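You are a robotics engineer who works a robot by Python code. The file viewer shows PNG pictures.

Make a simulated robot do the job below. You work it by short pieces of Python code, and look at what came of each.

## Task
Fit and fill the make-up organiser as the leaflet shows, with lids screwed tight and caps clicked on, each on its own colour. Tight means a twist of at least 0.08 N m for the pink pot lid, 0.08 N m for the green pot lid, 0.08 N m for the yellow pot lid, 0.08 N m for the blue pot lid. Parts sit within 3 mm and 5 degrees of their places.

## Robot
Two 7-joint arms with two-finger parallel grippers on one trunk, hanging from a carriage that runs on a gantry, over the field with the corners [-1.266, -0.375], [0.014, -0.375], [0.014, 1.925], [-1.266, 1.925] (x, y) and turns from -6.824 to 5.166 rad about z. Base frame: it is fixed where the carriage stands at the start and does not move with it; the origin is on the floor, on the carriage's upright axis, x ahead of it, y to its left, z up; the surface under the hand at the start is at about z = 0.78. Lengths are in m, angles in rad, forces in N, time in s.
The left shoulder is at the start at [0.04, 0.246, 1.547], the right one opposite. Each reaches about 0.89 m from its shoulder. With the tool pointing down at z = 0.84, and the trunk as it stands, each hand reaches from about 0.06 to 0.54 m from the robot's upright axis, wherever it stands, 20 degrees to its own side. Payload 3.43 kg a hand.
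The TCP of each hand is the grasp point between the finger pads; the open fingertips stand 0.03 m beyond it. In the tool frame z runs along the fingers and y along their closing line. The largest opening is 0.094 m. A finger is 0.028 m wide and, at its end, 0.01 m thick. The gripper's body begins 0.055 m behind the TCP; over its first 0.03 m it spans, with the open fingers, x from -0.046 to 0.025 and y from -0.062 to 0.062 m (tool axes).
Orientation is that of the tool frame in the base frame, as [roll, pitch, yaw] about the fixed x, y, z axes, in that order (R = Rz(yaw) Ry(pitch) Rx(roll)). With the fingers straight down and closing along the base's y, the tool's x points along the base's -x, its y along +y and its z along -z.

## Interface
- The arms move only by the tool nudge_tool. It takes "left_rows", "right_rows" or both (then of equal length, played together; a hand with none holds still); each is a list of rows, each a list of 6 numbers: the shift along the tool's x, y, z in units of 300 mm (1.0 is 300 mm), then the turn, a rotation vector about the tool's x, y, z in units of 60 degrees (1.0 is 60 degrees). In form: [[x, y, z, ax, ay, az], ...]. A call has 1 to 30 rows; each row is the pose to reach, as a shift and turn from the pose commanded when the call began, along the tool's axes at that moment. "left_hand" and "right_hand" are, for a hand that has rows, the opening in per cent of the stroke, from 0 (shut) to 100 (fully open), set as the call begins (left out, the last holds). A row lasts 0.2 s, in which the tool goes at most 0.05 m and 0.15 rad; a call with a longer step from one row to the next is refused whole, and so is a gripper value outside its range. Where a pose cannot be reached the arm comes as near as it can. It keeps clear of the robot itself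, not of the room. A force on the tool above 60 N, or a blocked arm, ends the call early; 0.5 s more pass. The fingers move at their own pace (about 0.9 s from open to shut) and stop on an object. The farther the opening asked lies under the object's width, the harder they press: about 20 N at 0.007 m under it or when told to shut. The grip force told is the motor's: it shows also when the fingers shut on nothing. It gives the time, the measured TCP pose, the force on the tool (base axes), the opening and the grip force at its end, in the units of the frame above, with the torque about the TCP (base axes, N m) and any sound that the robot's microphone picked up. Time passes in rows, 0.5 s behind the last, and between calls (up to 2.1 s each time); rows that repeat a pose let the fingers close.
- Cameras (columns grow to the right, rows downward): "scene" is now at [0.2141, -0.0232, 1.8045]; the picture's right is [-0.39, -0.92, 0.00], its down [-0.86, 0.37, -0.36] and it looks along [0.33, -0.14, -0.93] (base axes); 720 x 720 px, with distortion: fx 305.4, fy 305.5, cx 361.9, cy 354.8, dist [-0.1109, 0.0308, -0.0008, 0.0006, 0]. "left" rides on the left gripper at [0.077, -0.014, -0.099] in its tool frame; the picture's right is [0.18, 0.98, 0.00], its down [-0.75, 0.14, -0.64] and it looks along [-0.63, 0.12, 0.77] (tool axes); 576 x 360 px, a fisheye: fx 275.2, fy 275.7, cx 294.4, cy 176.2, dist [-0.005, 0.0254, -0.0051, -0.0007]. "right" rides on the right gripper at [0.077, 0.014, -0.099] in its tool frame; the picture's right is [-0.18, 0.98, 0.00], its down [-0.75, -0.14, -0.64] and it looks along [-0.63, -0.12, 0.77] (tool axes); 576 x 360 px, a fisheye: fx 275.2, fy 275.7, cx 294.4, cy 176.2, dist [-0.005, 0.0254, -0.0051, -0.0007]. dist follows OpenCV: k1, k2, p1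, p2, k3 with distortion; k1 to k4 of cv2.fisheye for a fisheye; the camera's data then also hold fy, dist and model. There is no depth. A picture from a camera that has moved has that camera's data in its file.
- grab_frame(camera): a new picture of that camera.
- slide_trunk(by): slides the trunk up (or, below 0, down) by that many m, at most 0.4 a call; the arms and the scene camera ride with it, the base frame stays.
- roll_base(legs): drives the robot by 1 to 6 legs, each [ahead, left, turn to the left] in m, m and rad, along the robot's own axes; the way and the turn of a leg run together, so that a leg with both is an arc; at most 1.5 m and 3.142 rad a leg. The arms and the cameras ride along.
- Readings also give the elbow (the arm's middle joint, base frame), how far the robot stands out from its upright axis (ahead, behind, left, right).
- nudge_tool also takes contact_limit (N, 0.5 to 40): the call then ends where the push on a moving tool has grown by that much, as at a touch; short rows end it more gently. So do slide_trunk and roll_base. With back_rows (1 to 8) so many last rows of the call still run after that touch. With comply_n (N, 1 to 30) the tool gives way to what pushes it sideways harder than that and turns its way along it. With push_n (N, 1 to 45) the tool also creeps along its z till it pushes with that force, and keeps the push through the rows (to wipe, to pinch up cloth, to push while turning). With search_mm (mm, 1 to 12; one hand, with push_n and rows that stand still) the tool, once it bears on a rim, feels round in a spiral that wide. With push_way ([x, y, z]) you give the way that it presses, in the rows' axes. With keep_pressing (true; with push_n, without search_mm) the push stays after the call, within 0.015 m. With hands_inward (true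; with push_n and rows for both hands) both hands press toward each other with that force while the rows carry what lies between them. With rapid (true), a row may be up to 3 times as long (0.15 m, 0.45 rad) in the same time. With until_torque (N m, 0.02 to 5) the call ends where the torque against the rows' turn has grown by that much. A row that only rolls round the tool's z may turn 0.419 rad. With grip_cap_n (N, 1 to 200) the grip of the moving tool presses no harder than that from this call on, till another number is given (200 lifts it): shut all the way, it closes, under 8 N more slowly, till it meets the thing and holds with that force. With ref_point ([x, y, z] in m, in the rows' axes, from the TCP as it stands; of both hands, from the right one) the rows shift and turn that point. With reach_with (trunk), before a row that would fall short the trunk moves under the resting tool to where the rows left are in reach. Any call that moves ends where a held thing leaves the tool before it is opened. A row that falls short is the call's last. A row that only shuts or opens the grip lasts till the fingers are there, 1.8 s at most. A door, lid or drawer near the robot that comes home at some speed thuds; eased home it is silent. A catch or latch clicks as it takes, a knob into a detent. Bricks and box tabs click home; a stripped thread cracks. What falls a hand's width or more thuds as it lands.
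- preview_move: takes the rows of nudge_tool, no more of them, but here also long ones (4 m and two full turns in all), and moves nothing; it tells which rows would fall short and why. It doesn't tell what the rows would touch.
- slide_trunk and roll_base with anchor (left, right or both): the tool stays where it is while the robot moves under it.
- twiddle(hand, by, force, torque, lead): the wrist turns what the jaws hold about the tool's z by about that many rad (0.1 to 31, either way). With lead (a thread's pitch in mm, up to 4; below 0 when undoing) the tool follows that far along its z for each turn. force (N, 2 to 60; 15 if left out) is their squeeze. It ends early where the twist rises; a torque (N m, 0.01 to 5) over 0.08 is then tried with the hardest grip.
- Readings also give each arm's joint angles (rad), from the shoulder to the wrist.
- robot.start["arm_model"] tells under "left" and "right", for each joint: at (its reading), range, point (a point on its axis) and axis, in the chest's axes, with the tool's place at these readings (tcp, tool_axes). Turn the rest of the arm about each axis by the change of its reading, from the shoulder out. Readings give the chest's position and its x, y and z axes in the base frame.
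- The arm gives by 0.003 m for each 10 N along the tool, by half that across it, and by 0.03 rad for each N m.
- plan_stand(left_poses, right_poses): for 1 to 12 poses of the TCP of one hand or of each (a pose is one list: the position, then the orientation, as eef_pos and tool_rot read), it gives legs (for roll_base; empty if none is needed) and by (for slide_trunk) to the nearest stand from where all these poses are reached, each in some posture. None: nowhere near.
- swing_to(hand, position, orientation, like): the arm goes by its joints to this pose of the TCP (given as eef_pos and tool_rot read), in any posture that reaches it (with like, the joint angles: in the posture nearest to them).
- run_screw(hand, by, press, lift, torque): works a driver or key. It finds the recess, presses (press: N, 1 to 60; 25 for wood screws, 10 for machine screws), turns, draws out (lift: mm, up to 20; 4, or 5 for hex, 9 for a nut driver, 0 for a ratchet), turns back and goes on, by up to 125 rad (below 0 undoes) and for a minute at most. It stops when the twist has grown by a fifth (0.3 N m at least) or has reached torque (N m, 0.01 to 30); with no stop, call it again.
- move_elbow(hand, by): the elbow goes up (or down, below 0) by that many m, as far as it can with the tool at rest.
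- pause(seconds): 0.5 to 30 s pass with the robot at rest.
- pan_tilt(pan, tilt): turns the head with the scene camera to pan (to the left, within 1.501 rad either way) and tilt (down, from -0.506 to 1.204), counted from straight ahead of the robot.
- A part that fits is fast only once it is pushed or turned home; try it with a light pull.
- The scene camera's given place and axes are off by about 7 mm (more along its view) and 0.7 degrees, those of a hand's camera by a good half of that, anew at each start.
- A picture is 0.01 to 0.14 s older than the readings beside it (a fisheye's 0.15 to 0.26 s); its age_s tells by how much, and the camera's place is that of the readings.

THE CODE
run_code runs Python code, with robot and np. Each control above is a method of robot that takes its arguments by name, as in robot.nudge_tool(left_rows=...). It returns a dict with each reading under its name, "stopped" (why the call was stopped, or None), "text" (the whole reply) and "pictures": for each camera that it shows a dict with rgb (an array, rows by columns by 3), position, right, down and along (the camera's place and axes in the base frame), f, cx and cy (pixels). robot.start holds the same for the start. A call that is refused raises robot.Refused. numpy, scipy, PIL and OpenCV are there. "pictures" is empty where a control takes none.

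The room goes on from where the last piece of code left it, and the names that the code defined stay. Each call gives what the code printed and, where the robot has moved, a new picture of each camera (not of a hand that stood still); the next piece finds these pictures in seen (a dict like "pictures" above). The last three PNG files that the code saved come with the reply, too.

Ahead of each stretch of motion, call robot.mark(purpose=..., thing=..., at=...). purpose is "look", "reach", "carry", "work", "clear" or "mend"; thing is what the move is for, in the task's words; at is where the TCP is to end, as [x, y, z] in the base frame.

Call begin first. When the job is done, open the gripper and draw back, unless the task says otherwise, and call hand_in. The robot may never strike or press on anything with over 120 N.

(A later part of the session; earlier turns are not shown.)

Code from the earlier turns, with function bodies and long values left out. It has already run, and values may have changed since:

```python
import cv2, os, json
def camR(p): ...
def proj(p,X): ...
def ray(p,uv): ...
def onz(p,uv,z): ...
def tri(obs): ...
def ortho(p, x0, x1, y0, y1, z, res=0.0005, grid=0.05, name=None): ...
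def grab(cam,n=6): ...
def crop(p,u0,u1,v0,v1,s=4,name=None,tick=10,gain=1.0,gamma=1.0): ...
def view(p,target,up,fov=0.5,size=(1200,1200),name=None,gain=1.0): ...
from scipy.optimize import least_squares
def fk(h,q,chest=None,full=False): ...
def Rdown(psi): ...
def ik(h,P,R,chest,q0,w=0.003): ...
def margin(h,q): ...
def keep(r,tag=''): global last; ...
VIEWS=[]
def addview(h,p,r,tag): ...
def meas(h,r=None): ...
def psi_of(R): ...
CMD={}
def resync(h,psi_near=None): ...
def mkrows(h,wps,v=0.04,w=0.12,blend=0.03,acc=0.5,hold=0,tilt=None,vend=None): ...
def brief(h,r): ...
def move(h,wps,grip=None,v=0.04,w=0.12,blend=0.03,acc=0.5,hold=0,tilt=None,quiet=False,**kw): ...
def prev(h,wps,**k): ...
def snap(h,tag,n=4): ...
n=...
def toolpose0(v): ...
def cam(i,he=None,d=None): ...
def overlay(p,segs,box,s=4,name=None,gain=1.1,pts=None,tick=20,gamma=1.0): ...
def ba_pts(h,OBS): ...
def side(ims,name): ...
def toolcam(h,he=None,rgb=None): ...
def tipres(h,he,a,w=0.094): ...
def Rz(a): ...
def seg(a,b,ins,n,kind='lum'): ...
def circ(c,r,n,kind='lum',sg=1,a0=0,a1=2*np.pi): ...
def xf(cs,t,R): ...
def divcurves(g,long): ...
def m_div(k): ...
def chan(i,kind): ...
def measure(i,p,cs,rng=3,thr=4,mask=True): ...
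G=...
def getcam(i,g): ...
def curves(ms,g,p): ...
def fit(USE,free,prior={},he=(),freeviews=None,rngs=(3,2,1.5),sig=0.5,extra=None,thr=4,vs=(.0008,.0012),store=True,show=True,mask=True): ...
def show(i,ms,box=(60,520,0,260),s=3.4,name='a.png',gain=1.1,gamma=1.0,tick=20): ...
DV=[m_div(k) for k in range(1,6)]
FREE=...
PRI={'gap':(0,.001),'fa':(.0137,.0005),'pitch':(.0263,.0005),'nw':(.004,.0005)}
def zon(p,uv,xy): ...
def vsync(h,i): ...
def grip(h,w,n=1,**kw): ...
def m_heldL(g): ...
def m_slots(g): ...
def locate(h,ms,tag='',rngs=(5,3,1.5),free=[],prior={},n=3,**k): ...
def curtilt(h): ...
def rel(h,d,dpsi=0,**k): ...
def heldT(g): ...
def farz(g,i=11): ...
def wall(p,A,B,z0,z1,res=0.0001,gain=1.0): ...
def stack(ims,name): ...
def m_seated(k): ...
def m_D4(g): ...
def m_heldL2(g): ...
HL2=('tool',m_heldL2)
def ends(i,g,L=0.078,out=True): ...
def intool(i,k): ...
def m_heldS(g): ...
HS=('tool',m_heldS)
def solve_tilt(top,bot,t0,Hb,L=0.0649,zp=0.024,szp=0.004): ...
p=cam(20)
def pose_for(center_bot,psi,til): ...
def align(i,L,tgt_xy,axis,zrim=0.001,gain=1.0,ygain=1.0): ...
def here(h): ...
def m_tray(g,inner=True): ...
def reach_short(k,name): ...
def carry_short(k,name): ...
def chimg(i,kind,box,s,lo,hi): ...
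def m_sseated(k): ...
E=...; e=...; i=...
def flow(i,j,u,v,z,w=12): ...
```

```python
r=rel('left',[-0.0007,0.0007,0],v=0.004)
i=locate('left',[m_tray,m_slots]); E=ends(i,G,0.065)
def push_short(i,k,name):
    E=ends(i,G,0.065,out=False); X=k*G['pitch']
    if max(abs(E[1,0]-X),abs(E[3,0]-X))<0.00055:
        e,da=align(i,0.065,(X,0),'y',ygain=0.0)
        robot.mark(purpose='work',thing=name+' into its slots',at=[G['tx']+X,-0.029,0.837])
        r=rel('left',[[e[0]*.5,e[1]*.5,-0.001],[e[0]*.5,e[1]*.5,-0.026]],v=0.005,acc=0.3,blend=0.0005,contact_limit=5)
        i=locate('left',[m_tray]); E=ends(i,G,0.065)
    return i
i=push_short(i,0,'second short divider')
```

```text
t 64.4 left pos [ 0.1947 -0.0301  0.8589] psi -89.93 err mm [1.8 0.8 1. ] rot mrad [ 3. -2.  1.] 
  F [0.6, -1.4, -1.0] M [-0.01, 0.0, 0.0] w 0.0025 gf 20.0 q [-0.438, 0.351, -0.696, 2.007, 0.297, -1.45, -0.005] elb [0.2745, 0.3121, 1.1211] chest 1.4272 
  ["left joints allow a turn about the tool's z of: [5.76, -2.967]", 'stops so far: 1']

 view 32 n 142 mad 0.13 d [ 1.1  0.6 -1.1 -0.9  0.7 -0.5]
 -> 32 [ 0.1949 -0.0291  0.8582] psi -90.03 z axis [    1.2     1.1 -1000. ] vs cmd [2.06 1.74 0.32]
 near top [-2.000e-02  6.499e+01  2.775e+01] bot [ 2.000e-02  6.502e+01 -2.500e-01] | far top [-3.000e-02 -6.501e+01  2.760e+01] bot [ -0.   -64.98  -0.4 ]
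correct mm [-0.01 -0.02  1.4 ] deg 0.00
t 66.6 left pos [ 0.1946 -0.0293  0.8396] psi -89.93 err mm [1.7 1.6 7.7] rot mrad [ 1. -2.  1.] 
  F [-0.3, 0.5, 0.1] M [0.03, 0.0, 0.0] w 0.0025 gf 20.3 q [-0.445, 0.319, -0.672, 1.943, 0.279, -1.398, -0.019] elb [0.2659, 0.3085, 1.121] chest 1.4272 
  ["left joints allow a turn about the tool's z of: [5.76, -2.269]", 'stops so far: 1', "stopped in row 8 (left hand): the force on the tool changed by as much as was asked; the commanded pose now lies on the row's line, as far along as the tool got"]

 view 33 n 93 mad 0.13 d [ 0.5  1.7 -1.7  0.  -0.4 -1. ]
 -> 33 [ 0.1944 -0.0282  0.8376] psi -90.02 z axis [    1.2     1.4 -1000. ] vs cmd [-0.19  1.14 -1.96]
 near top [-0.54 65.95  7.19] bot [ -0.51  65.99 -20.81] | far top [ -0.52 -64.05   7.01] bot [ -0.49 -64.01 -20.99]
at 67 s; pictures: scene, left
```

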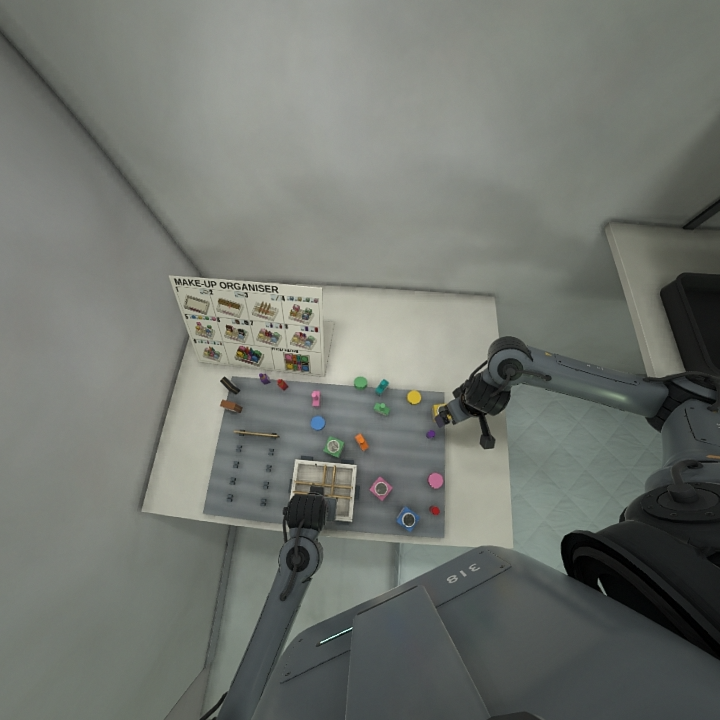

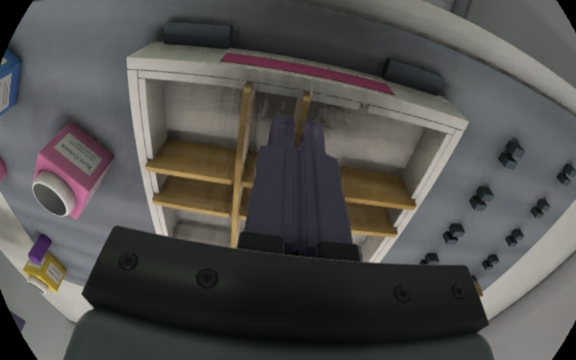

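```python
vsync('left',33)
robot.mark(purpose='clear',thing='second short divider',at=[G['tx'],-0.028,0.88])
r=grip('left',0.014)
tgt=[G['d5x']-0.033,G['d5y'],0.8315]; c=CMD['left']['P']
robot.mark(purpose='reach',thing='third short divider',at=tgt)
r=move('left',[(c[0],c[1],0.872,-90),(c[0]+0.01,c[1],0.885,-86),(tgt[0],tgt[1],0.882,0),(*tgt,0)],v=0.035,w=0.14,blend=[0.01,0.012,0.02],acc=0.4)
DVr=[m_div(5),m_tray]
i=locate('left',DVr); t=intool(i,5); print(t*1e3)
show(i,DVr,box=(200,576,0,240),s=4)
```

```text
vsync [-0.2  1.1 -2. ] [ 0.4  0.4 -1.5]
t 67.3 left pos [ 0.1947 -0.0292  0.8396] psi -90.10 err mm [ 0.3 -1.   2. ] rot mrad [-1. -0. -1.] 
  F [-0.2, 0.2, 0.5] M [0.03, -0.02, -0.02] w 0.0143 gf 0.1 q [-0.445, 0.319, -0.672, 1.943, 0.278, -1.398, -0.023] elb [0.2659, 0.3085, 1.121] chest 1.4272 
  ["left joints allow a turn about the tool's z of: [5.76, -2.269]", 'stops so far: 1']
t 70.9 left pos [ 0.3695 -0.1954  0.832 ] psi -0.21 err mm [-2.2 -2.3  0.5] rot mrad [-4.  0. -4.] 
  F [1.3, -0.2, -0.4] M [-0.04, 0.01, -0.01] w 0.0143 gf 0.0 q [0.023, -0.087, -0.175, 1.435, 0.691, -1.442, 0.579] elb [0.2253, 0.1173, 1.0901] chest 1.4272 
  ["left joints allow a turn about the tool's z of: [6.283, -0.698]", 'stops so far: 1']

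 view 34 n 36 mad 0.10 d [ 0.8  0.2  0.5  0.   0.  -0. ]
 -> 34 [ 0.371  -0.1952  0.8326] psi -0.19 z axis [    0.     -1.9 -1000. ] vs cmd [-0.71 -2.13  1.1 ]
[-33.69770066   2.27644628  18.5798757 ]
at 71 s; pictures: scene, left, a.png
```

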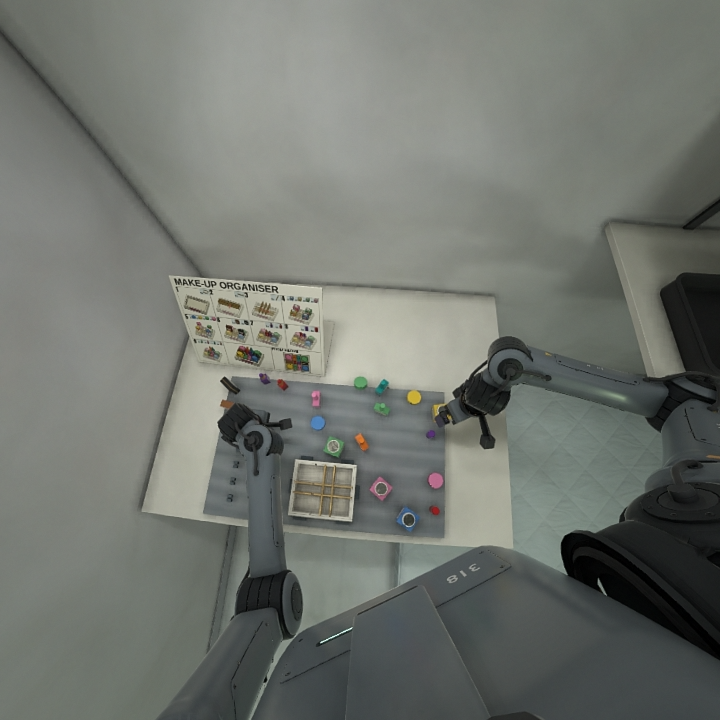

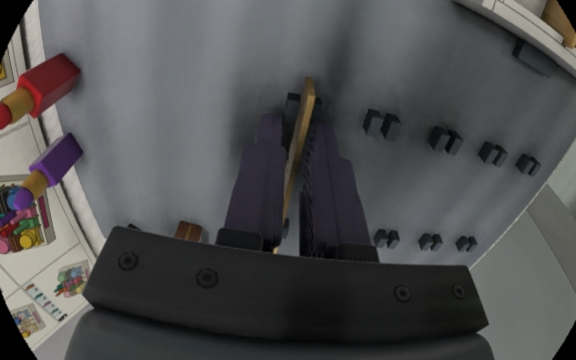

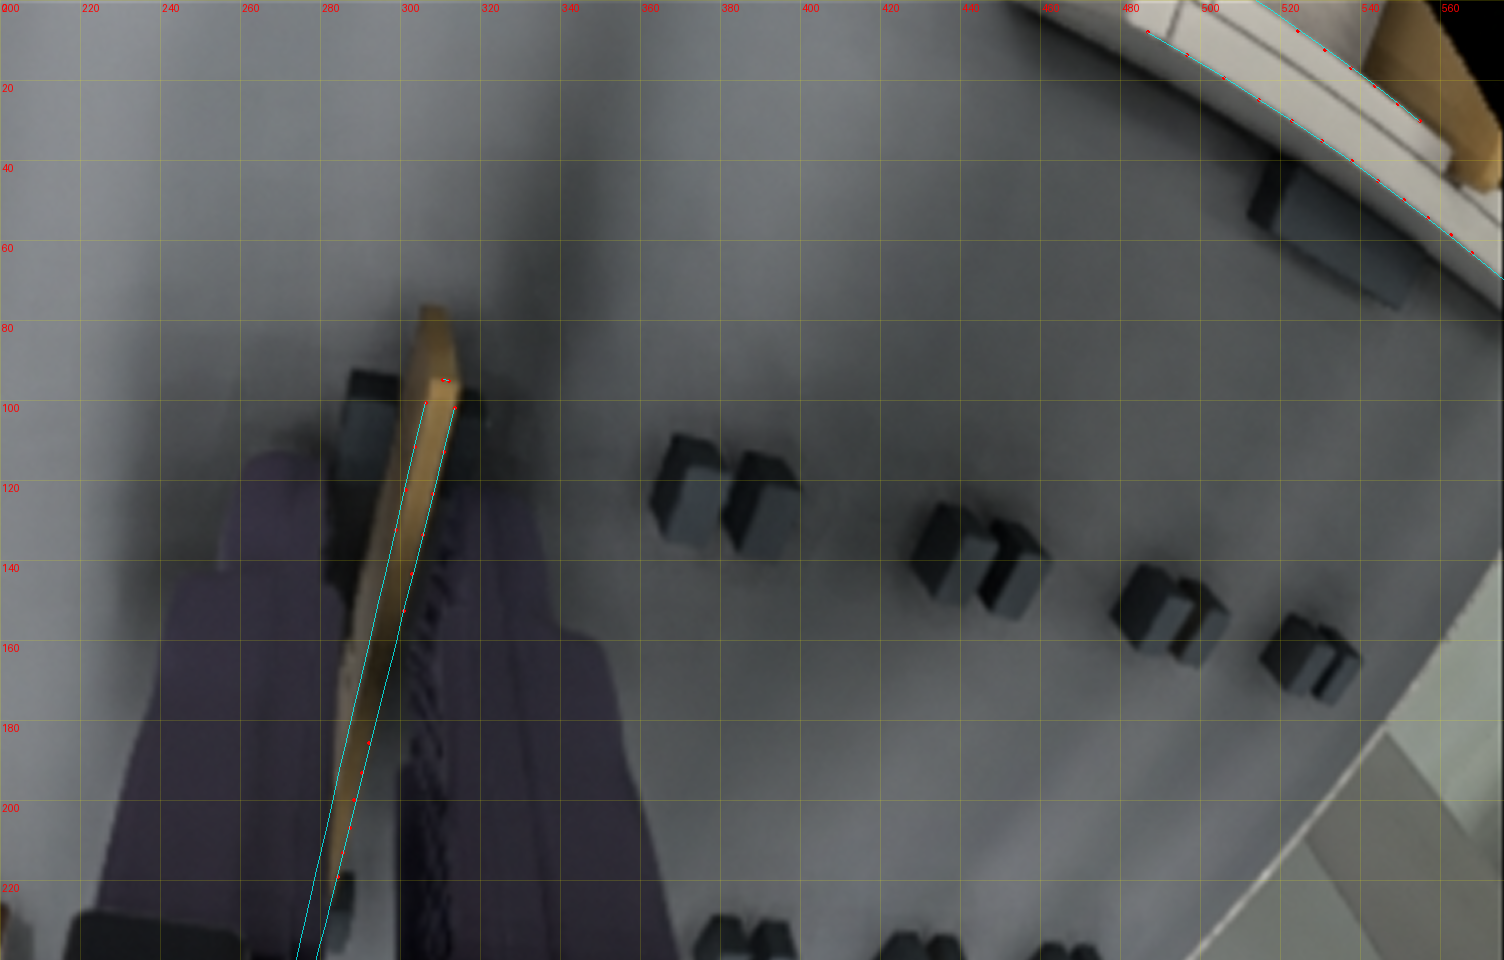

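```python
r=rel('left',[0,0.0024,-0.002],dpsi=0.2,v=0.004)
i=locate('left',DVr); t=intool(i,5); print(t*1e3)
if abs(t[1])<0.001 and r['left_ft_force'][2]<3:
    G.update(hx=t[0],hz=t[2],hy=0,ha=0,hp=0)
    r=grip('left',0.0); vsync('left',i)
    r=carry_short(1,'third short divider')
    i=locate('left',[m_tray,m_slots]); E=ends(i,G,0.065)
    show(i,[HS,m_slots],box=(270,340,60,160),s=11,gamma=0.7,tick=10)
```

```text
t 71.7 left pos [ 0.3698 -0.1932  0.8296] psi -0.21 err mm [-1.9 -2.5  0.1] rot mrad [-4. -2. -7.] 
  F [0.0, 0.5, 0.0] M [-0.02, 0.01, -0.02] w 0.0143 gf 0.0 q [0.017, -0.089, -0.168, 1.436, 0.688, -1.435, 0.576] elb [0.2259, 0.1157, 1.0892] chest 1.4272 
  ["left joints allow a turn about the tool's z of: [6.283, -0.698]", 'stops so far: 1']

 view 35 n 31 mad 0.13 d [ 1.8 -1.3 -1.1 -0.1 -0.1 -0.3]
 -> 35 [ 0.3718 -0.1936  0.829 ] psi -0.21 z axis [-5.0e-01 -2.5e+00 -1.0e+03] vs cmd [ 0.14 -2.95 -0.46]
[-32.86096073   0.71142535  15.00869432]
t 72.5 left pos [ 0.3697 -0.1932  0.8296] psi -0.21 err mm [-2.  -2.5  0.1] rot mrad [-4. -2. -7.] 
  F [0.1, 1.1, -0.4] M [0.01, 0.03, 0.01] w 0.0023 gf 20.2 q [0.017, -0.091, -0.168, 1.436, 0.688, -1.435, 0.576] elb [0.2259, 0.1157, 1.0892] chest 1.4272 
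  ["left joints allow a turn about the tool's z of: [6.283, -0.698]", 'stops so far: 1']
vsync [ 0.1 -3.  -0.5] [-2.5  0.5 -7.2]
t 76.3 left pos [ 0.2189 -0.0288  0.8723] psi -89.82 err mm [-2.2  0.9  1.8] rot mrad [ 6. -1.  3.] 
  F [0.3, -0.1, -0.3] M [0.02, -0.02, 0.02] w 0.0023 gf 19.7 q [-0.483, 0.319, -0.583, 2.054, 0.279, -1.487, -0.098] elb [0.2616, 0.3215, 1.1237] chest 1.4272 
  ["left joints allow a turn about the tool's z of: [4.363, -4.014]", 'stops so far: 1']

 view 36 n 152 mad 0.13 d [ 0.2  1.5 -0.4  0.4 -0.1 -1.2]
 -> 36 [ 0.2193 -0.0278  0.872 ] psi -89.89 z axis [ 1.0e-01  7.7e+00 -1.0e+03] vs cmd [-1.8   1.89  1.46]
 near top [24.23 67.02 41.7 ] bot [24.23 67.23 13.7 ] | far top [ 24.54 -62.98  40.71] bot [ 24.55 -62.77  12.71]
at 76 s; pictures: scene, left, a.png
```

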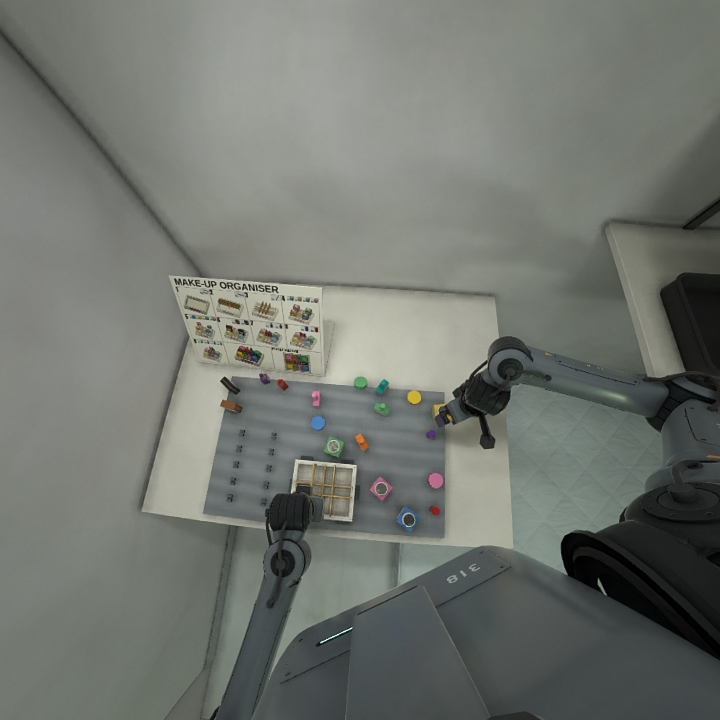

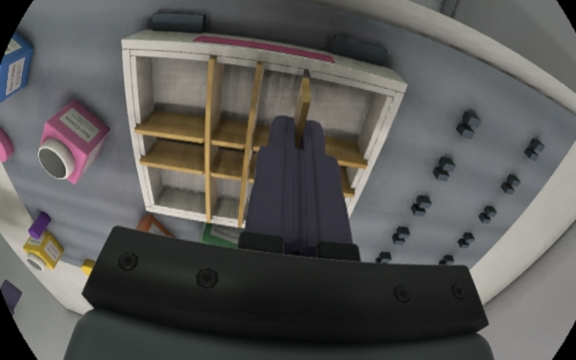

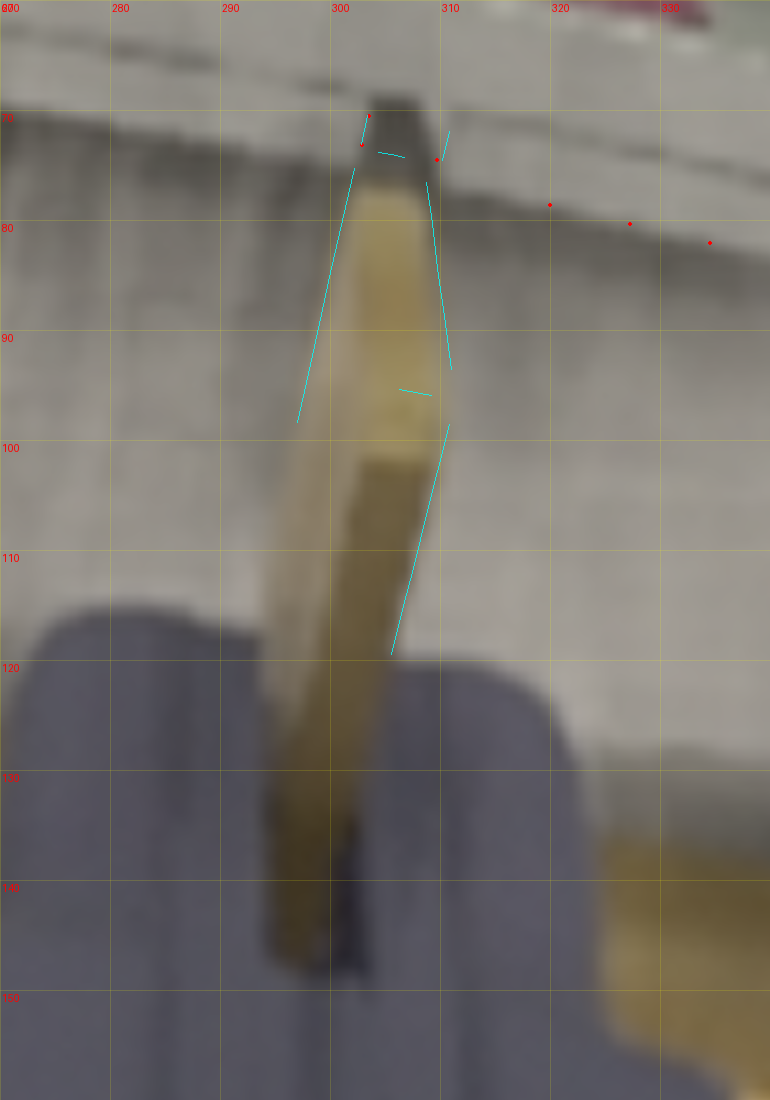

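```python
G['hx']=-0.03385
e,da=align(36,0.065,(G['pitch'],0),'y',ygain=0.0)
r=rel('left',[[e[0],e[1],-0.003],e],v=0.004,blend=0.001,contact_limit=4)
i=locate('left',[m_tray,m_slots]); E=ends(i,G,0.065)
i=push_short(i,1,'third short divider')
```

```text
correct mm [  1.73  -1.24 -11.7 ] deg -0.00
t 77.8 left pos [ 0.2194 -0.0314  0.8603] psi -89.82 err mm [-3.4 -0.5  1.5] rot mrad [ 6. -2.  3.] 
  F [0.4, -0.2, 1.0] M [0.01, -0.01, 0.04] w 0.0023 gf 20.3 q [-0.483, 0.297, -0.564, 2.014, 0.269, -1.457, -0.112] elb [0.2536, 0.3202, 1.1208] chest 1.4272 
  ["left joints allow a turn about the tool's z of: [5.061, -2.967]", 'stops so far: 1']

 view 37 n 145 mad 0.12 d [ 2.2  1.5 -0.5  0.1  0.5 -0.8]
 -> 37 [ 0.2213 -0.0298  0.8599] psi -89.77 z axis [ 8.0e-01  7.2e+00 -1.0e+03] vs cmd [-1.48  1.1   1.1 ]
 near top [26.23 63.98 29.63] bot [26.25 64.19  1.63] | far top [ 26.81 -66.01  28.69] bot [ 26.83 -65.81   0.69]
at 78 s; pictures: scene, left
```

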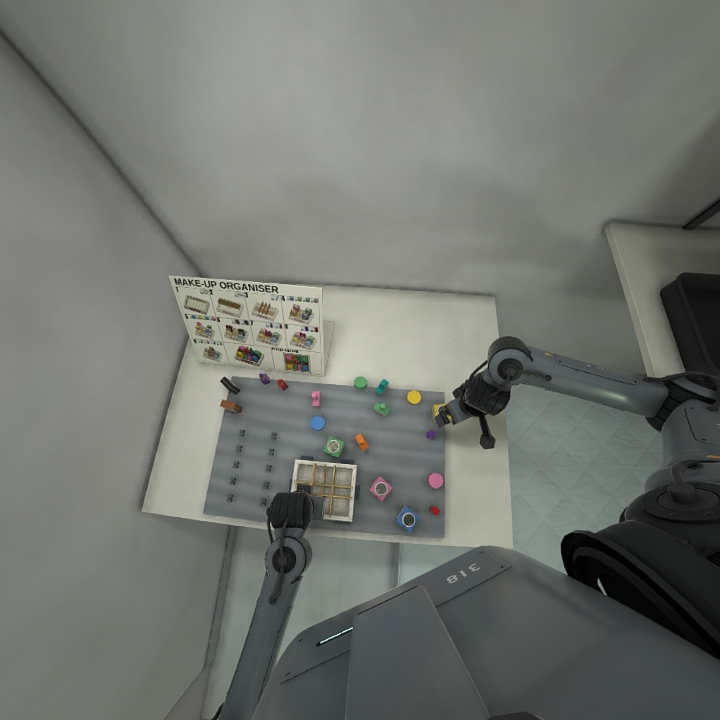

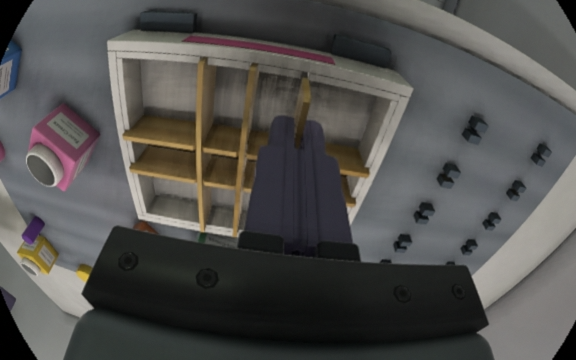

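```python
r=rel('left',[-0.0006,0.0007,0],dpsi=-0.12,v=0.004)
i=locate('left',[m_tray,m_slots]); E=ends(i,G,0.065)
i=push_short(i,1,'third short divider')
```

```text
t 78.1 left pos [ 0.2194 -0.0312  0.8603] psi -89.82 err mm [-2.8 -1.   1.5] rot mrad [ 6. -1.  5.] 
  F [0.1, -0.5, -0.1] M [0.02, 0.02, 0.03] w 0.0023 gf 19.8 q [-0.485, 0.297, -0.564, 2.014, 0.269, -1.457, -0.112] elb [0.2536, 0.3202, 1.1208] chest 1.4272 
  ["left joints allow a turn about the tool's z of: [5.061, -2.967]", 'stops so far: 1']

 view 38 n 140 mad 0.10 d [ 2.1  1.8 -1.3 -0.3  0.3 -1.5]
 -> 38 [ 0.2213 -0.0294  0.8591] psi -89.81 z axis [ 5.e-01  7.e+00 -1.e+03] vs cmd [-0.92  0.83  0.26]
 near top [26.2  64.41 28.78] bot [26.21 64.61  0.78] | far top [ 26.69 -65.58  27.87] bot [ 26.7  -65.39  -0.13]
at 78 s; pictures: scene
```

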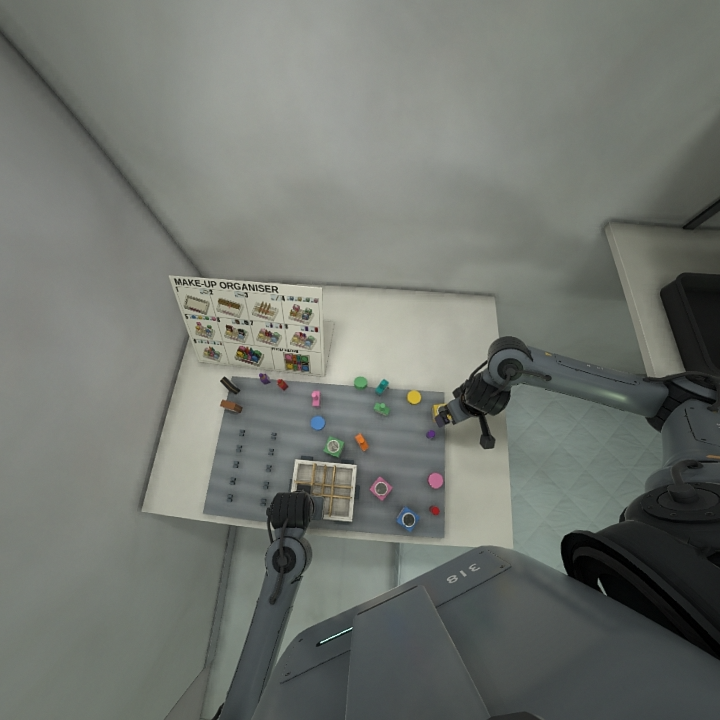

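```python
robot.mark(purpose='work',thing='third short divider into its slots',at=[G['tx']+G['pitch'],-0.029,0.837])
r=rel('left',[[-0.0005,0.0002,0.0],[-0.0005,0.0002,-0.002],[-0.0003,0.0,-0.025]],dpsi=-0.05,v=0.004,acc=0.15,blend=0.0002,contact_limit=5)
i=locate('left',[m_tray]); E=ends(i,G,0.065)
show(i,[HS,m_slots],box=(270,340,60,160),s=11,gamma=0.7,tick=10)
```

```text
t 81.3 left pos [ 0.2195 -0.03    0.8382] psi -89.76 err mm [-2.4  0.2  4.4] rot mrad [ 2. -3.  7.] 
  F [0.2, 0.2, -0.4] M [0.02, -0.01, -0.02] w 0.0023 gf 20.0 q [-0.489, 0.265, -0.541, 1.946, 0.251, -1.393, -0.126] elb [0.2444, 0.3156, 1.1219] chest 1.4272 
  ["left joints allow a turn about the tool's z of: [5.585, -2.094]", 'stops so far: 1', "stopped in row 13 (left hand): the force on the tool changed by as much as was asked; the commanded pose now lies on the row's line, as far along as the tool got"]

 view 39 n 89 mad 0.10 d [ 1.4  1.5 -1.2  0.  -0.4 -0.9]
 -> 39 [ 0.2205 -0.0288  0.837 ] psi -89.81 z axis [    2.6     2.  -1000. ] vs cmd [ 0.99  1.19 -1.21]
 near top [25.45 64.94  6.52] bot [ 25.52  64.99 -21.48] | far top [ 25.95 -65.06   6.27] bot [ 26.02 -65.01 -21.73]
at 81 s; pictures: scene, left, a.png
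```

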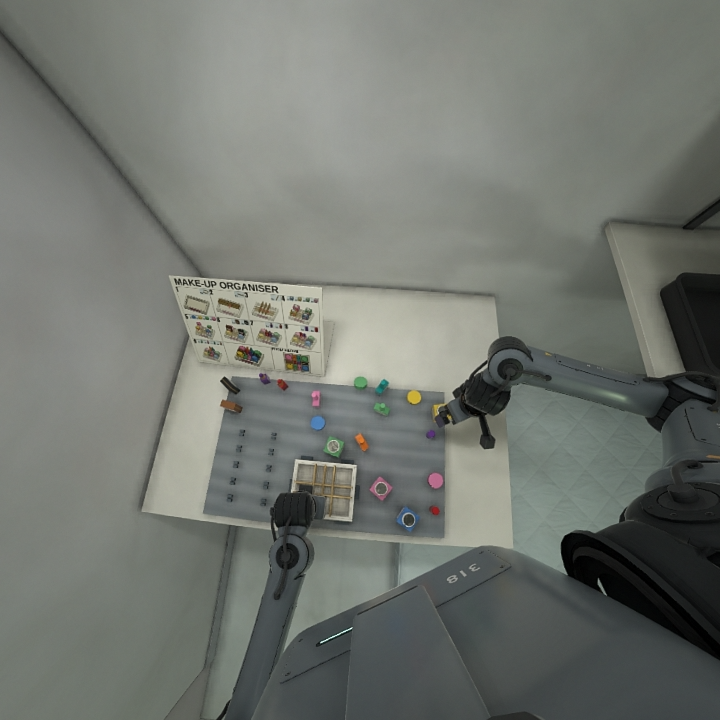

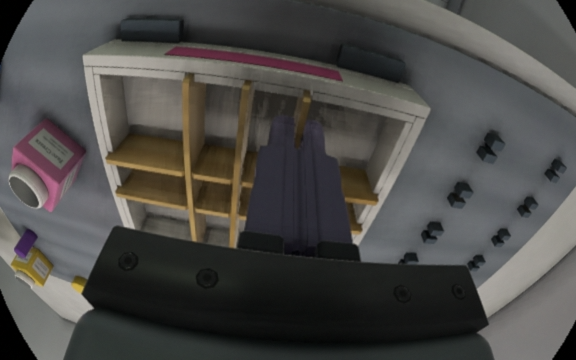

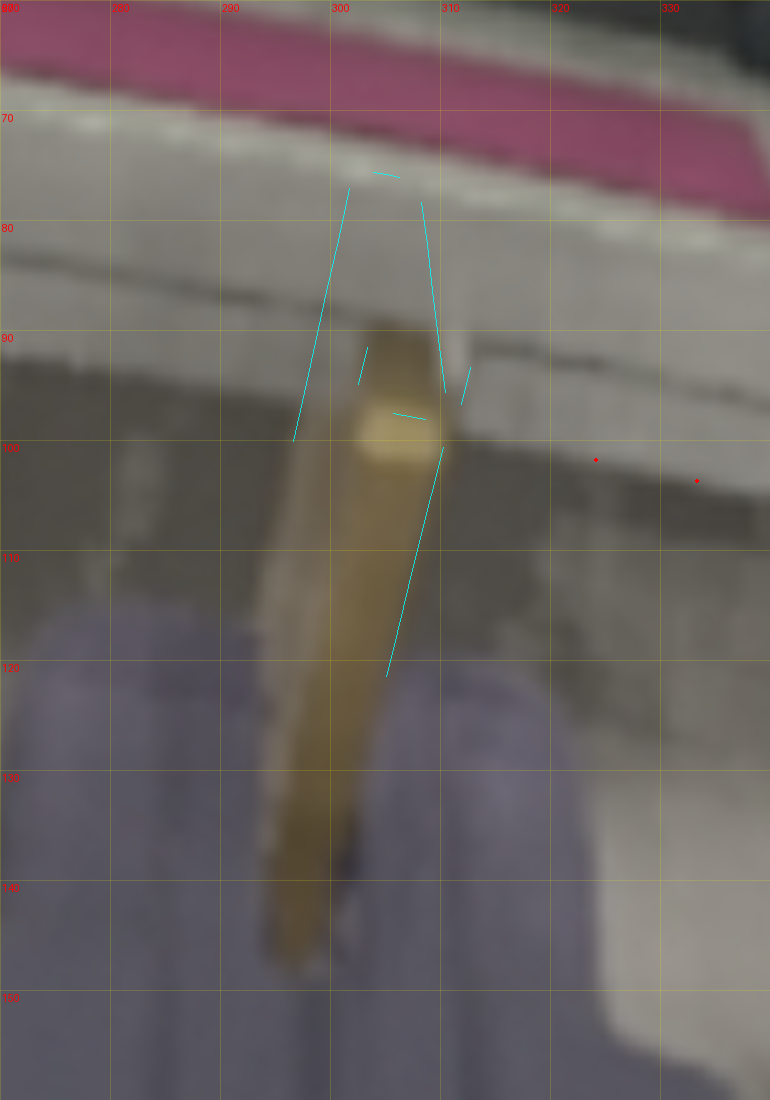

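```python
G.update(hx=0.0013,hz=0.0142,hy=0,ha=0,hp=0,H=0.028)
USE={0:DV,4:[m_tray,m_slots]+DV,6:[m_tray,m_slots]+DV,7:DV,8:DV,9:[m_tray,m_slots,HL2],17:[m_tray,m_slots,HL2],19:[m_tray,HL2],21:[m_tray,m_slots],24:[m_tray],29:[m_tray],30:[m_tray],36:[m_tray],39:[m_tray],20:[m_div(k) for k in (1,3,5)]}
g=fit(USE,FREE+['sw'],PRI,he=('left',),rngs=(1.5,),vs=(.001,.002))
side([crop(VIEWS[21]['p'],60,180,95,215,s=6.5,gain=1.3),crop(VIEWS[9]['p'],40,165,10,135,s=6.5,gain=1.3)],'a.png')
side([crop(VIEWS[6]['p'],70,190,0,120,s=6.5,gain=1.3),crop(VIEWS[4]['p'],350,475,0,125,s=6.5,gain=1.3)],'b.png')
```

```text
tx 193.86(0.32) ty -63.18(0.30) tz 817.22(0.56) ta 1.12(1.09) ax 84.67(0.20) ay 71.64(0.17) bx 74.88(0.18) by 61.77(0.15) pitch 26.10(0.08) nw 4.31(0.18) th 3.25(0.03) Ll 155.02(0.51) Ls 129.58(0.41) dz 815.23(0.61) fa 13.59(0.09) gap 1.78(0.32) d1x 403.30(0.58) d1y -12.57(0.38) d1a 3.15(1.86) d2x 403.16(0.56) d2y -57.82(0.36) d2a 2.47(1.54) d3x 403.64(0.58) d3y -102.91(0.38) d3a 2.70(1.59) d4x 403.39(0.58) d4y -148.08(0.42) d4a 1.97(1.62) d5x 403.96(0.63) d5y -193.17(0.48) d5a 1.57(1.89) sw 4.14(0.08) heleft0 -2.88(0.29) heleft1 1.08(0.12) heleft2 10.25(0.44) heleft3 4.10(0.74) heleft4 3.76(0.73) heleft5 -9.89(0.89)
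 view 0 n 256 mad 0.19 d [-0.5  0.4  1.2  0.4  0.5  0.3]
 view 4 n 303 mad 0.14 d [ 1.6  0.7 -0.1 -1.   1.4 -3.4]
 view 6 n 211 mad 0.12 d [ 0.  -2.3  0.2 -2.1 -0.8 -0.6]
 view 7 n 238 mad 0.09 d [-1.7  0.   0.1 -0.8  1.3 -1.1]
 view 8 n 216 mad 0.10 d [ 1.1  0.4 -0.6  0.1 -0.   2. ]
 view 9 n 140 mad 0.09 d [-0.5 -0.5 -0.5  0.9  0.7 -0.6]
 view 17 n 156 mad 0.09 d [-1.  -0.6  1.4  0.  -0.3  1. ]
 view 19 n 114 mad 0.12 d [ 0.2 -1.3 -1.2 -0.9 -1.4  0.1]
 view 21 n 159 mad 0.09 d [ 1.   0.4 -0.1  0.1 -0.7  0.3]
 view 24 n 136 mad 0.10 d [ 0.8  0.5 -0.5 -1.4 -0.   1.3]
 view 29 n 140 mad 0.08 d [-1.   0.7 -1.3  0.6  0.5 -1.4]
 view 30 n 129 mad 0.07 d [ 0.7  0.7  0.1  0.3 -0.  -0.1]
 view 36 n 123 mad 0.10 d [-0.8  0.1  0.2  1.4 -0.1 -0.4]
 view 39 n 89 mad 0.08 d [ 0.4  0.1 -0.5  0.5 -0.1  0. ]
 view 20 n 90 mad 0.08 d [-0.3  0.7  1.6 -0.8  0.8  0.4]
at 81 s; pictures: a.png, b.png
```

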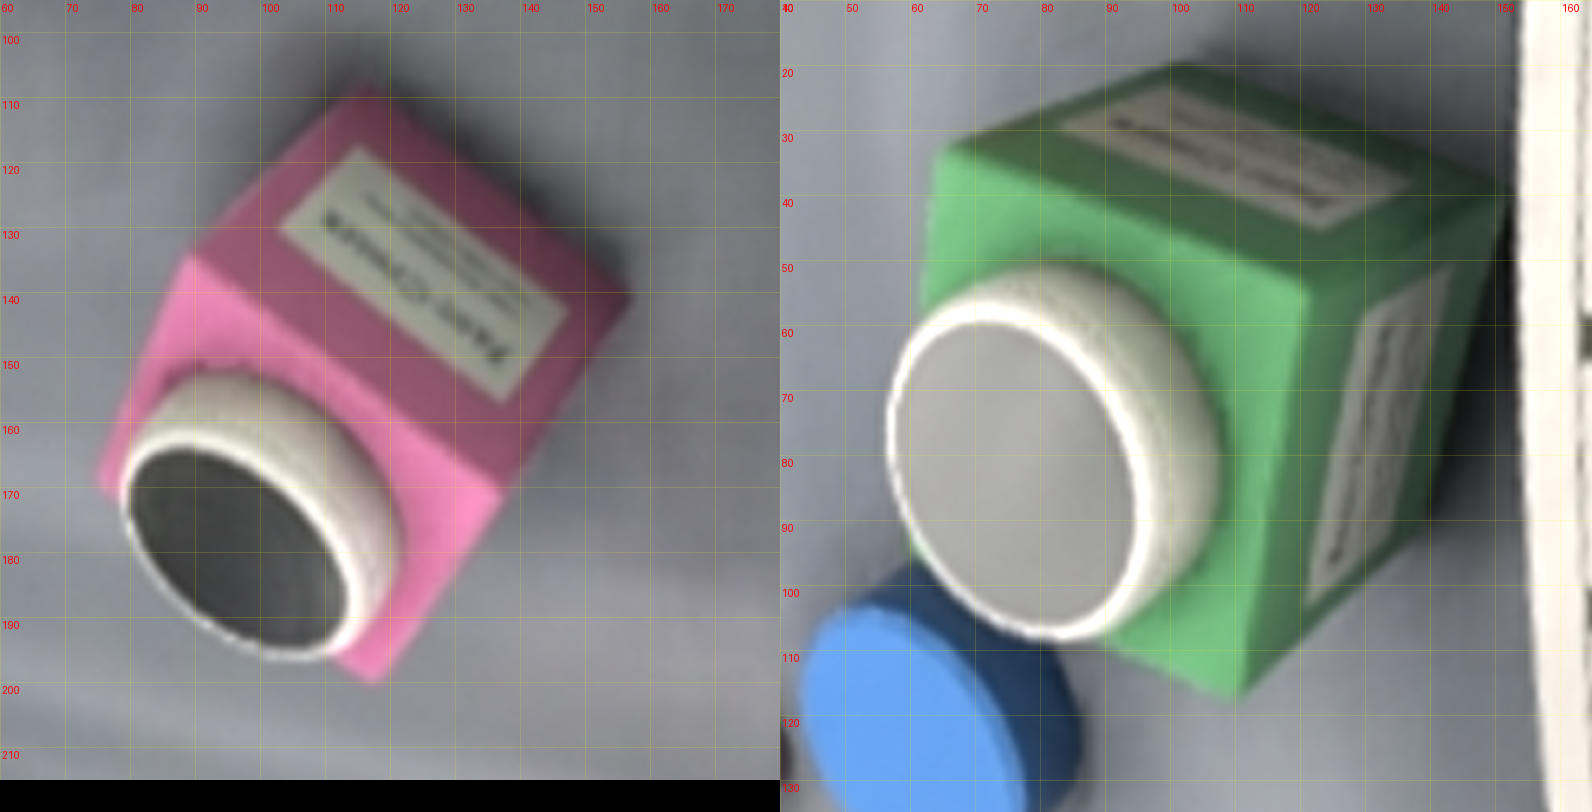

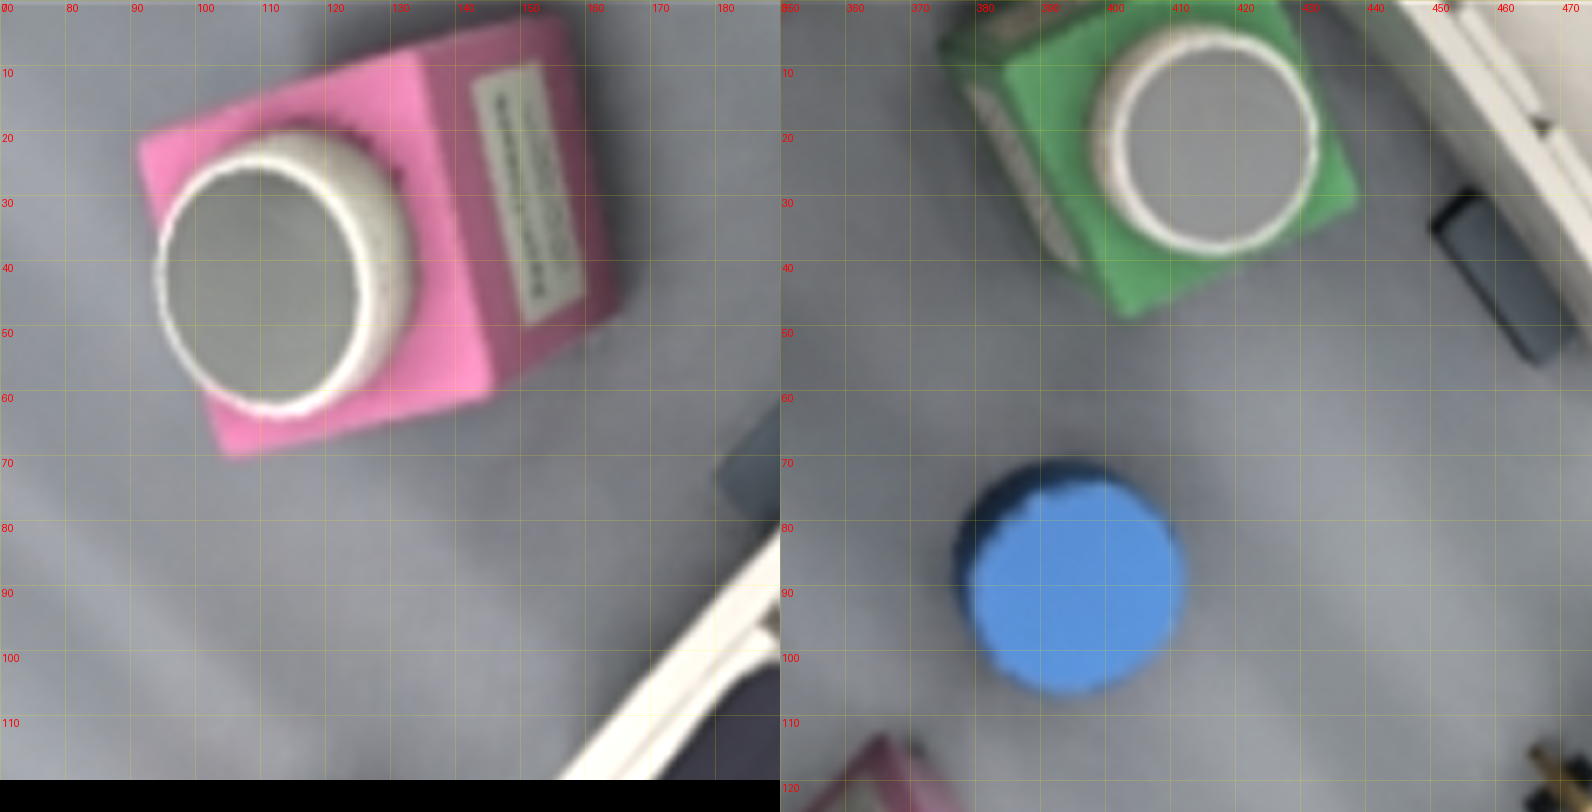

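```python
COL={'pink':(1,-0.8,0),'green':(-0.6,1,-0.3),'yellow':(0.5,0.5,-0.9),'blue':(-0.9,0,1),'red':(1,-0.6,-0.4),'purple':(0.3,-1,0.7),'orange':(1,-0.2,-0.8),'teal':(-1,0.5,0.5),'brown':(1,0,-0.9)}
def rect(a,b,z,kind,n=10,m=0.002):
    cs=[]
    for s in (1,-1): cs+=[seg([s*a,-b+m,z],[s*a,b-m,z],[-s,0,0],max(3,int(n*b/max(a,b))),kind),seg([-a+m,s*b,z],[a-m,s*b,z],[0,-s,0],max(3,int(n*a/max(a,b))),kind)]
    return cs
def potcurves(g,c):
    return rect(g['pa'],g['pa'],0,COL[c],12)+[circ([0,0,g['nh']],g['nri'],28,'lum',sg=-1)]
def m_pot(c): return lambda g: xf(potcurves(g,c),[g[c+'Px'],g[c+'Py'],g['pz']],Rz(g[c+'Pa']))
def fitpts(pts,x0):
    s=least_squares(lambda x:np.concatenate([proj(cam(i),f(x))-uv for i,f,uv in pts]),x0,x_scale=1e-3); print(np.round(s.x,4),'res',np.round(s.fun,1)); return s.x
for i,uv in ((21,(88.5,134)),(21,(137,171)),(21,(117.7,200.5)),(21,(74.3,169.5)),(6,(134,7.5)),(6,(146,60.5)),(6,(105,70.7)),(6,(90.7,21.5)),(9,(64,32.7)),(9,(121.7,54.3)),(9,(110.5,118)),(4,(384,10.3)),(4,(403.5,49.3)),(4,(439,31))):
    print(i,uv,np.round(onz(cam(i),np.array(uv),0.825),4))
print(tri([(cam(21),(88.5,134)),(cam(6),(134,7.5))]),tri([(cam(21),(137,171)),(cam(6),(146,60.5))]),tri([(cam(21),(157.5,140.5)),(cam(6),(165.5,48))]),tri([(cam(9),(64,32.7)),(cam(4),(384,10.3))]))
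```

```text
21 (88.5, 134) [ 0.034  -0.0509  0.825 ]
21 (137, 171) [ 0.0691 -0.0766  0.825 ]
21 (117.7, 200.5) [ 0.0435 -0.1122  0.825 ]
21 (74.3, 169.5) [ 0.0076 -0.0868  0.825 ]
6 (134, 7.5) [ 0.0356 -0.0499  0.825 ]
6 (146, 60.5) [ 0.0704 -0.0757  0.825 ]
6 (105, 70.7) [ 0.0452 -0.1107  0.825 ]
6 (90.7, 21.5) [ 0.0095 -0.0849  0.825 ]
9 (64, 32.7) [ 0.1494 -0.1933  0.825 ]
9 (121.7, 54.3) [ 0.1623 -0.1512  0.825 ]
9 (110.5, 118) [ 0.2041 -0.1649  0.825 ]
4 (384, 10.3) [ 0.1494 -0.1911  0.825 ]
4 (403.5, 49.3) [ 0.191  -0.2043  0.825 ]
4 (439, 31) [ 0.2037 -0.1634  0.825 ]
(array([ 0.0366873 , -0.04858814,  0.82788879]), [array([-0. , -0.1]), array([-0. ,  0.1])]) (array([ 0.07097275, -0.07395441,  0.82779662]), [array([-0., -0.]), array([-0.,  0.])]) (array([ 0.07097724, -0.07406432,  0.78997981]), [array([-0.1, -0.2]), array([-0.1,  0.2])]) (array([ 0.14892266, -0.19137257,  0.82691596]), [array([ 0. , -0.1]), array([0., 0.])])
at 81 s; pictures: none, as the robot has not moved
```

```python
G.update(pa=0.0218,pz=0.8275,nh=0.014,nri=0.015,greenPx=0.1762,greenPy=-0.1775,greenPa=np.radians(-17),pinkPx=0.0407,pinkPy=-0.0792,pinkPa=np.radians(-36.3))
print(onz(cam(9),np.array([75.5,83.]),0.8415),onz(cam(4),np.array([417,22.]),0.8415))
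U={4:[m_pot('green')],9:[m_pot('green')],17:[m_pot('green')],19:[m_pot('green')],6:[m_pot('pink')],21:[m_pot('pink')],29:[m_pot('pink')],39:[m_pot('pink')]}
g=fit(U,['pa','pz','nh','nri','greenPx','greenPy','greenPa','pinkPx','pinkPy','pinkPa'],freeviews=[],rngs=(5,3,1.5))
side([show(21,U[21],box=(60,180,95,215),s=6.5,name=None),show(9,U[9],box=(40,165,10,135),s=6.5,name=None)],'a.png')
p=cam(9); a=G['greenPa']; c=np.array([G['greenPx'],G['greenPy']]); dv=p['position'][:2]-c; dv/=np.linalg.norm(dv); n=np.array([-dv[1],dv[0]])
p2=cam(21); c2=np.array([G['pinkPx'],G['pinkPy']]); dv2=p2['position'][:2]-c2; dv2/=np.linalg.norm(dv2); n2=np.array([-dv2[1],dv2[0]])
stack([wall(p,c-0.04*n,c+0.04*n,0.80,0.86,gain=1.2),wall(p2,c2-0.04*n2,c2+0.04*n2,0.80,0.86,gain=1.2)],'b.png')
print(np.degrees([G['greenPa'],G['pinkPa']]))
```

```text
[ 0.17377528 -0.17374936  0.8415    ] [ 0.17389078 -0.17834633  0.8415    ]
Traceback (most recent call last):
  File "code60", line 5, in <module>
    g=fit(U,['pa','pz','nh','nri','greenPx','greenPy','greenPa','pinkPx','pinkPy','pinkPa'],freeviews=[],rngs=(5,3,1.5))
  File "code17", line 110, in fit
    s=least_squares(f,[g[n] for n in names],x_scale=1e-3,diff_step=None,max_nfev=12); g.update(zip(names,s.x))
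  File "code17", line 102, in f
    g.update(zip(names,x)); e=np.concatenate(edge(g)); c=0.4
                                             ~~~~^^^
  File "code17", line 99, in edge
    r.append(((proj(p,X[M[:,0].astype(int)])-M[:,1:3])*M[:,3:5]).sum(1))
                      ~^^^^^^^^^^^^^^^^^^^^
IndexError: index 72 is out of bounds for axis 0 with size 72
at 81 s; pictures: none, as the robot has not moved
```

```python
def rect(a,b,z,kind,na=10,nb=10,m=0.002):
    cs=[]
    for s in (1,-1): cs+=[seg([s*a,-b+m,z],[s*a,b-m,z],[-s,0,0],nb,kind),seg([-a+m,s*b,z],[a-m,s*b,z],[0,-s,0],na,kind)]
    return cs
def potcurves(g,c):
    return rect(g['pa'],g['pa'],0,COL[c],12,12)+[circ([0,0,g['nh']],g['nri'],28,'lum',sg=-1)]
X,_=tri([(cam(9),(75.5,83.)),(cam(4),(417,22.))]); print(X,_)
G.update(nh=X[2]-0.8275,greenPx=0.1762,greenPy=-0.1775)
g=fit(U,['pa','pz','nh','nri','greenPx','greenPy','greenPa','pinkPx','pinkPy','pinkPa'],freeviews=[],rngs=(5,3,1.5))
side([show(21,U[21],box=(60,180,95,215),s=6.5,name=None),show(9,U[9],box=(40,165,10,135),s=6.5,name=None)],'a.png')
def profile(i,c,z0=0.78,z1=0.87,w=0.035,gain=1.2):
    p=cam(i); c=np.array(c); dv=p['position'][:2]-c; dv/=np.linalg.norm(dv); n=np.array([-dv[1],dv[0]])
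    return wall(p,c-w*n,c+w*n,z0,z1,gain=gain)
side([profile(9,[G['greenPx'],G['greenPy']]),profile(21,[G['pinkPx'],G['pinkPy']])],'b.png')
print(np.degrees([G['greenPa'],G['pinkPa']]))
```

```text
[ 0.17560685 -0.17754606  0.83746545] [array([ 0. , -0.1]), array([0.1, 0. ])]
pa 21.90(0.03) pz 826.58(0.09) nh 11.13(0.06) nri 14.22(0.03) greenPx 175.84(0.05) greenPy -177.56(0.07) greenPa -309.17(2.73) pinkPx 40.64(0.08) pinkPy -79.49(0.09) pinkPa -633.61(3.58)
 view 4 n 64 mad 0.20 d 
 view 9 n 65 mad 0.16 d 
 view 17 n 67 mad 0.17 d 
 view 19 n 63 mad 0.17 d 
 view 6 n 72 mad 0.14 d 
 view 21 n 67 mad 0.12 d 
 view 29 n 68 mad 0.24 d 
 view 39 n 65 mad 0.26 d 
[-17.71428048 -36.30337881]
at 81 s; pictures: a.png, b.png
```

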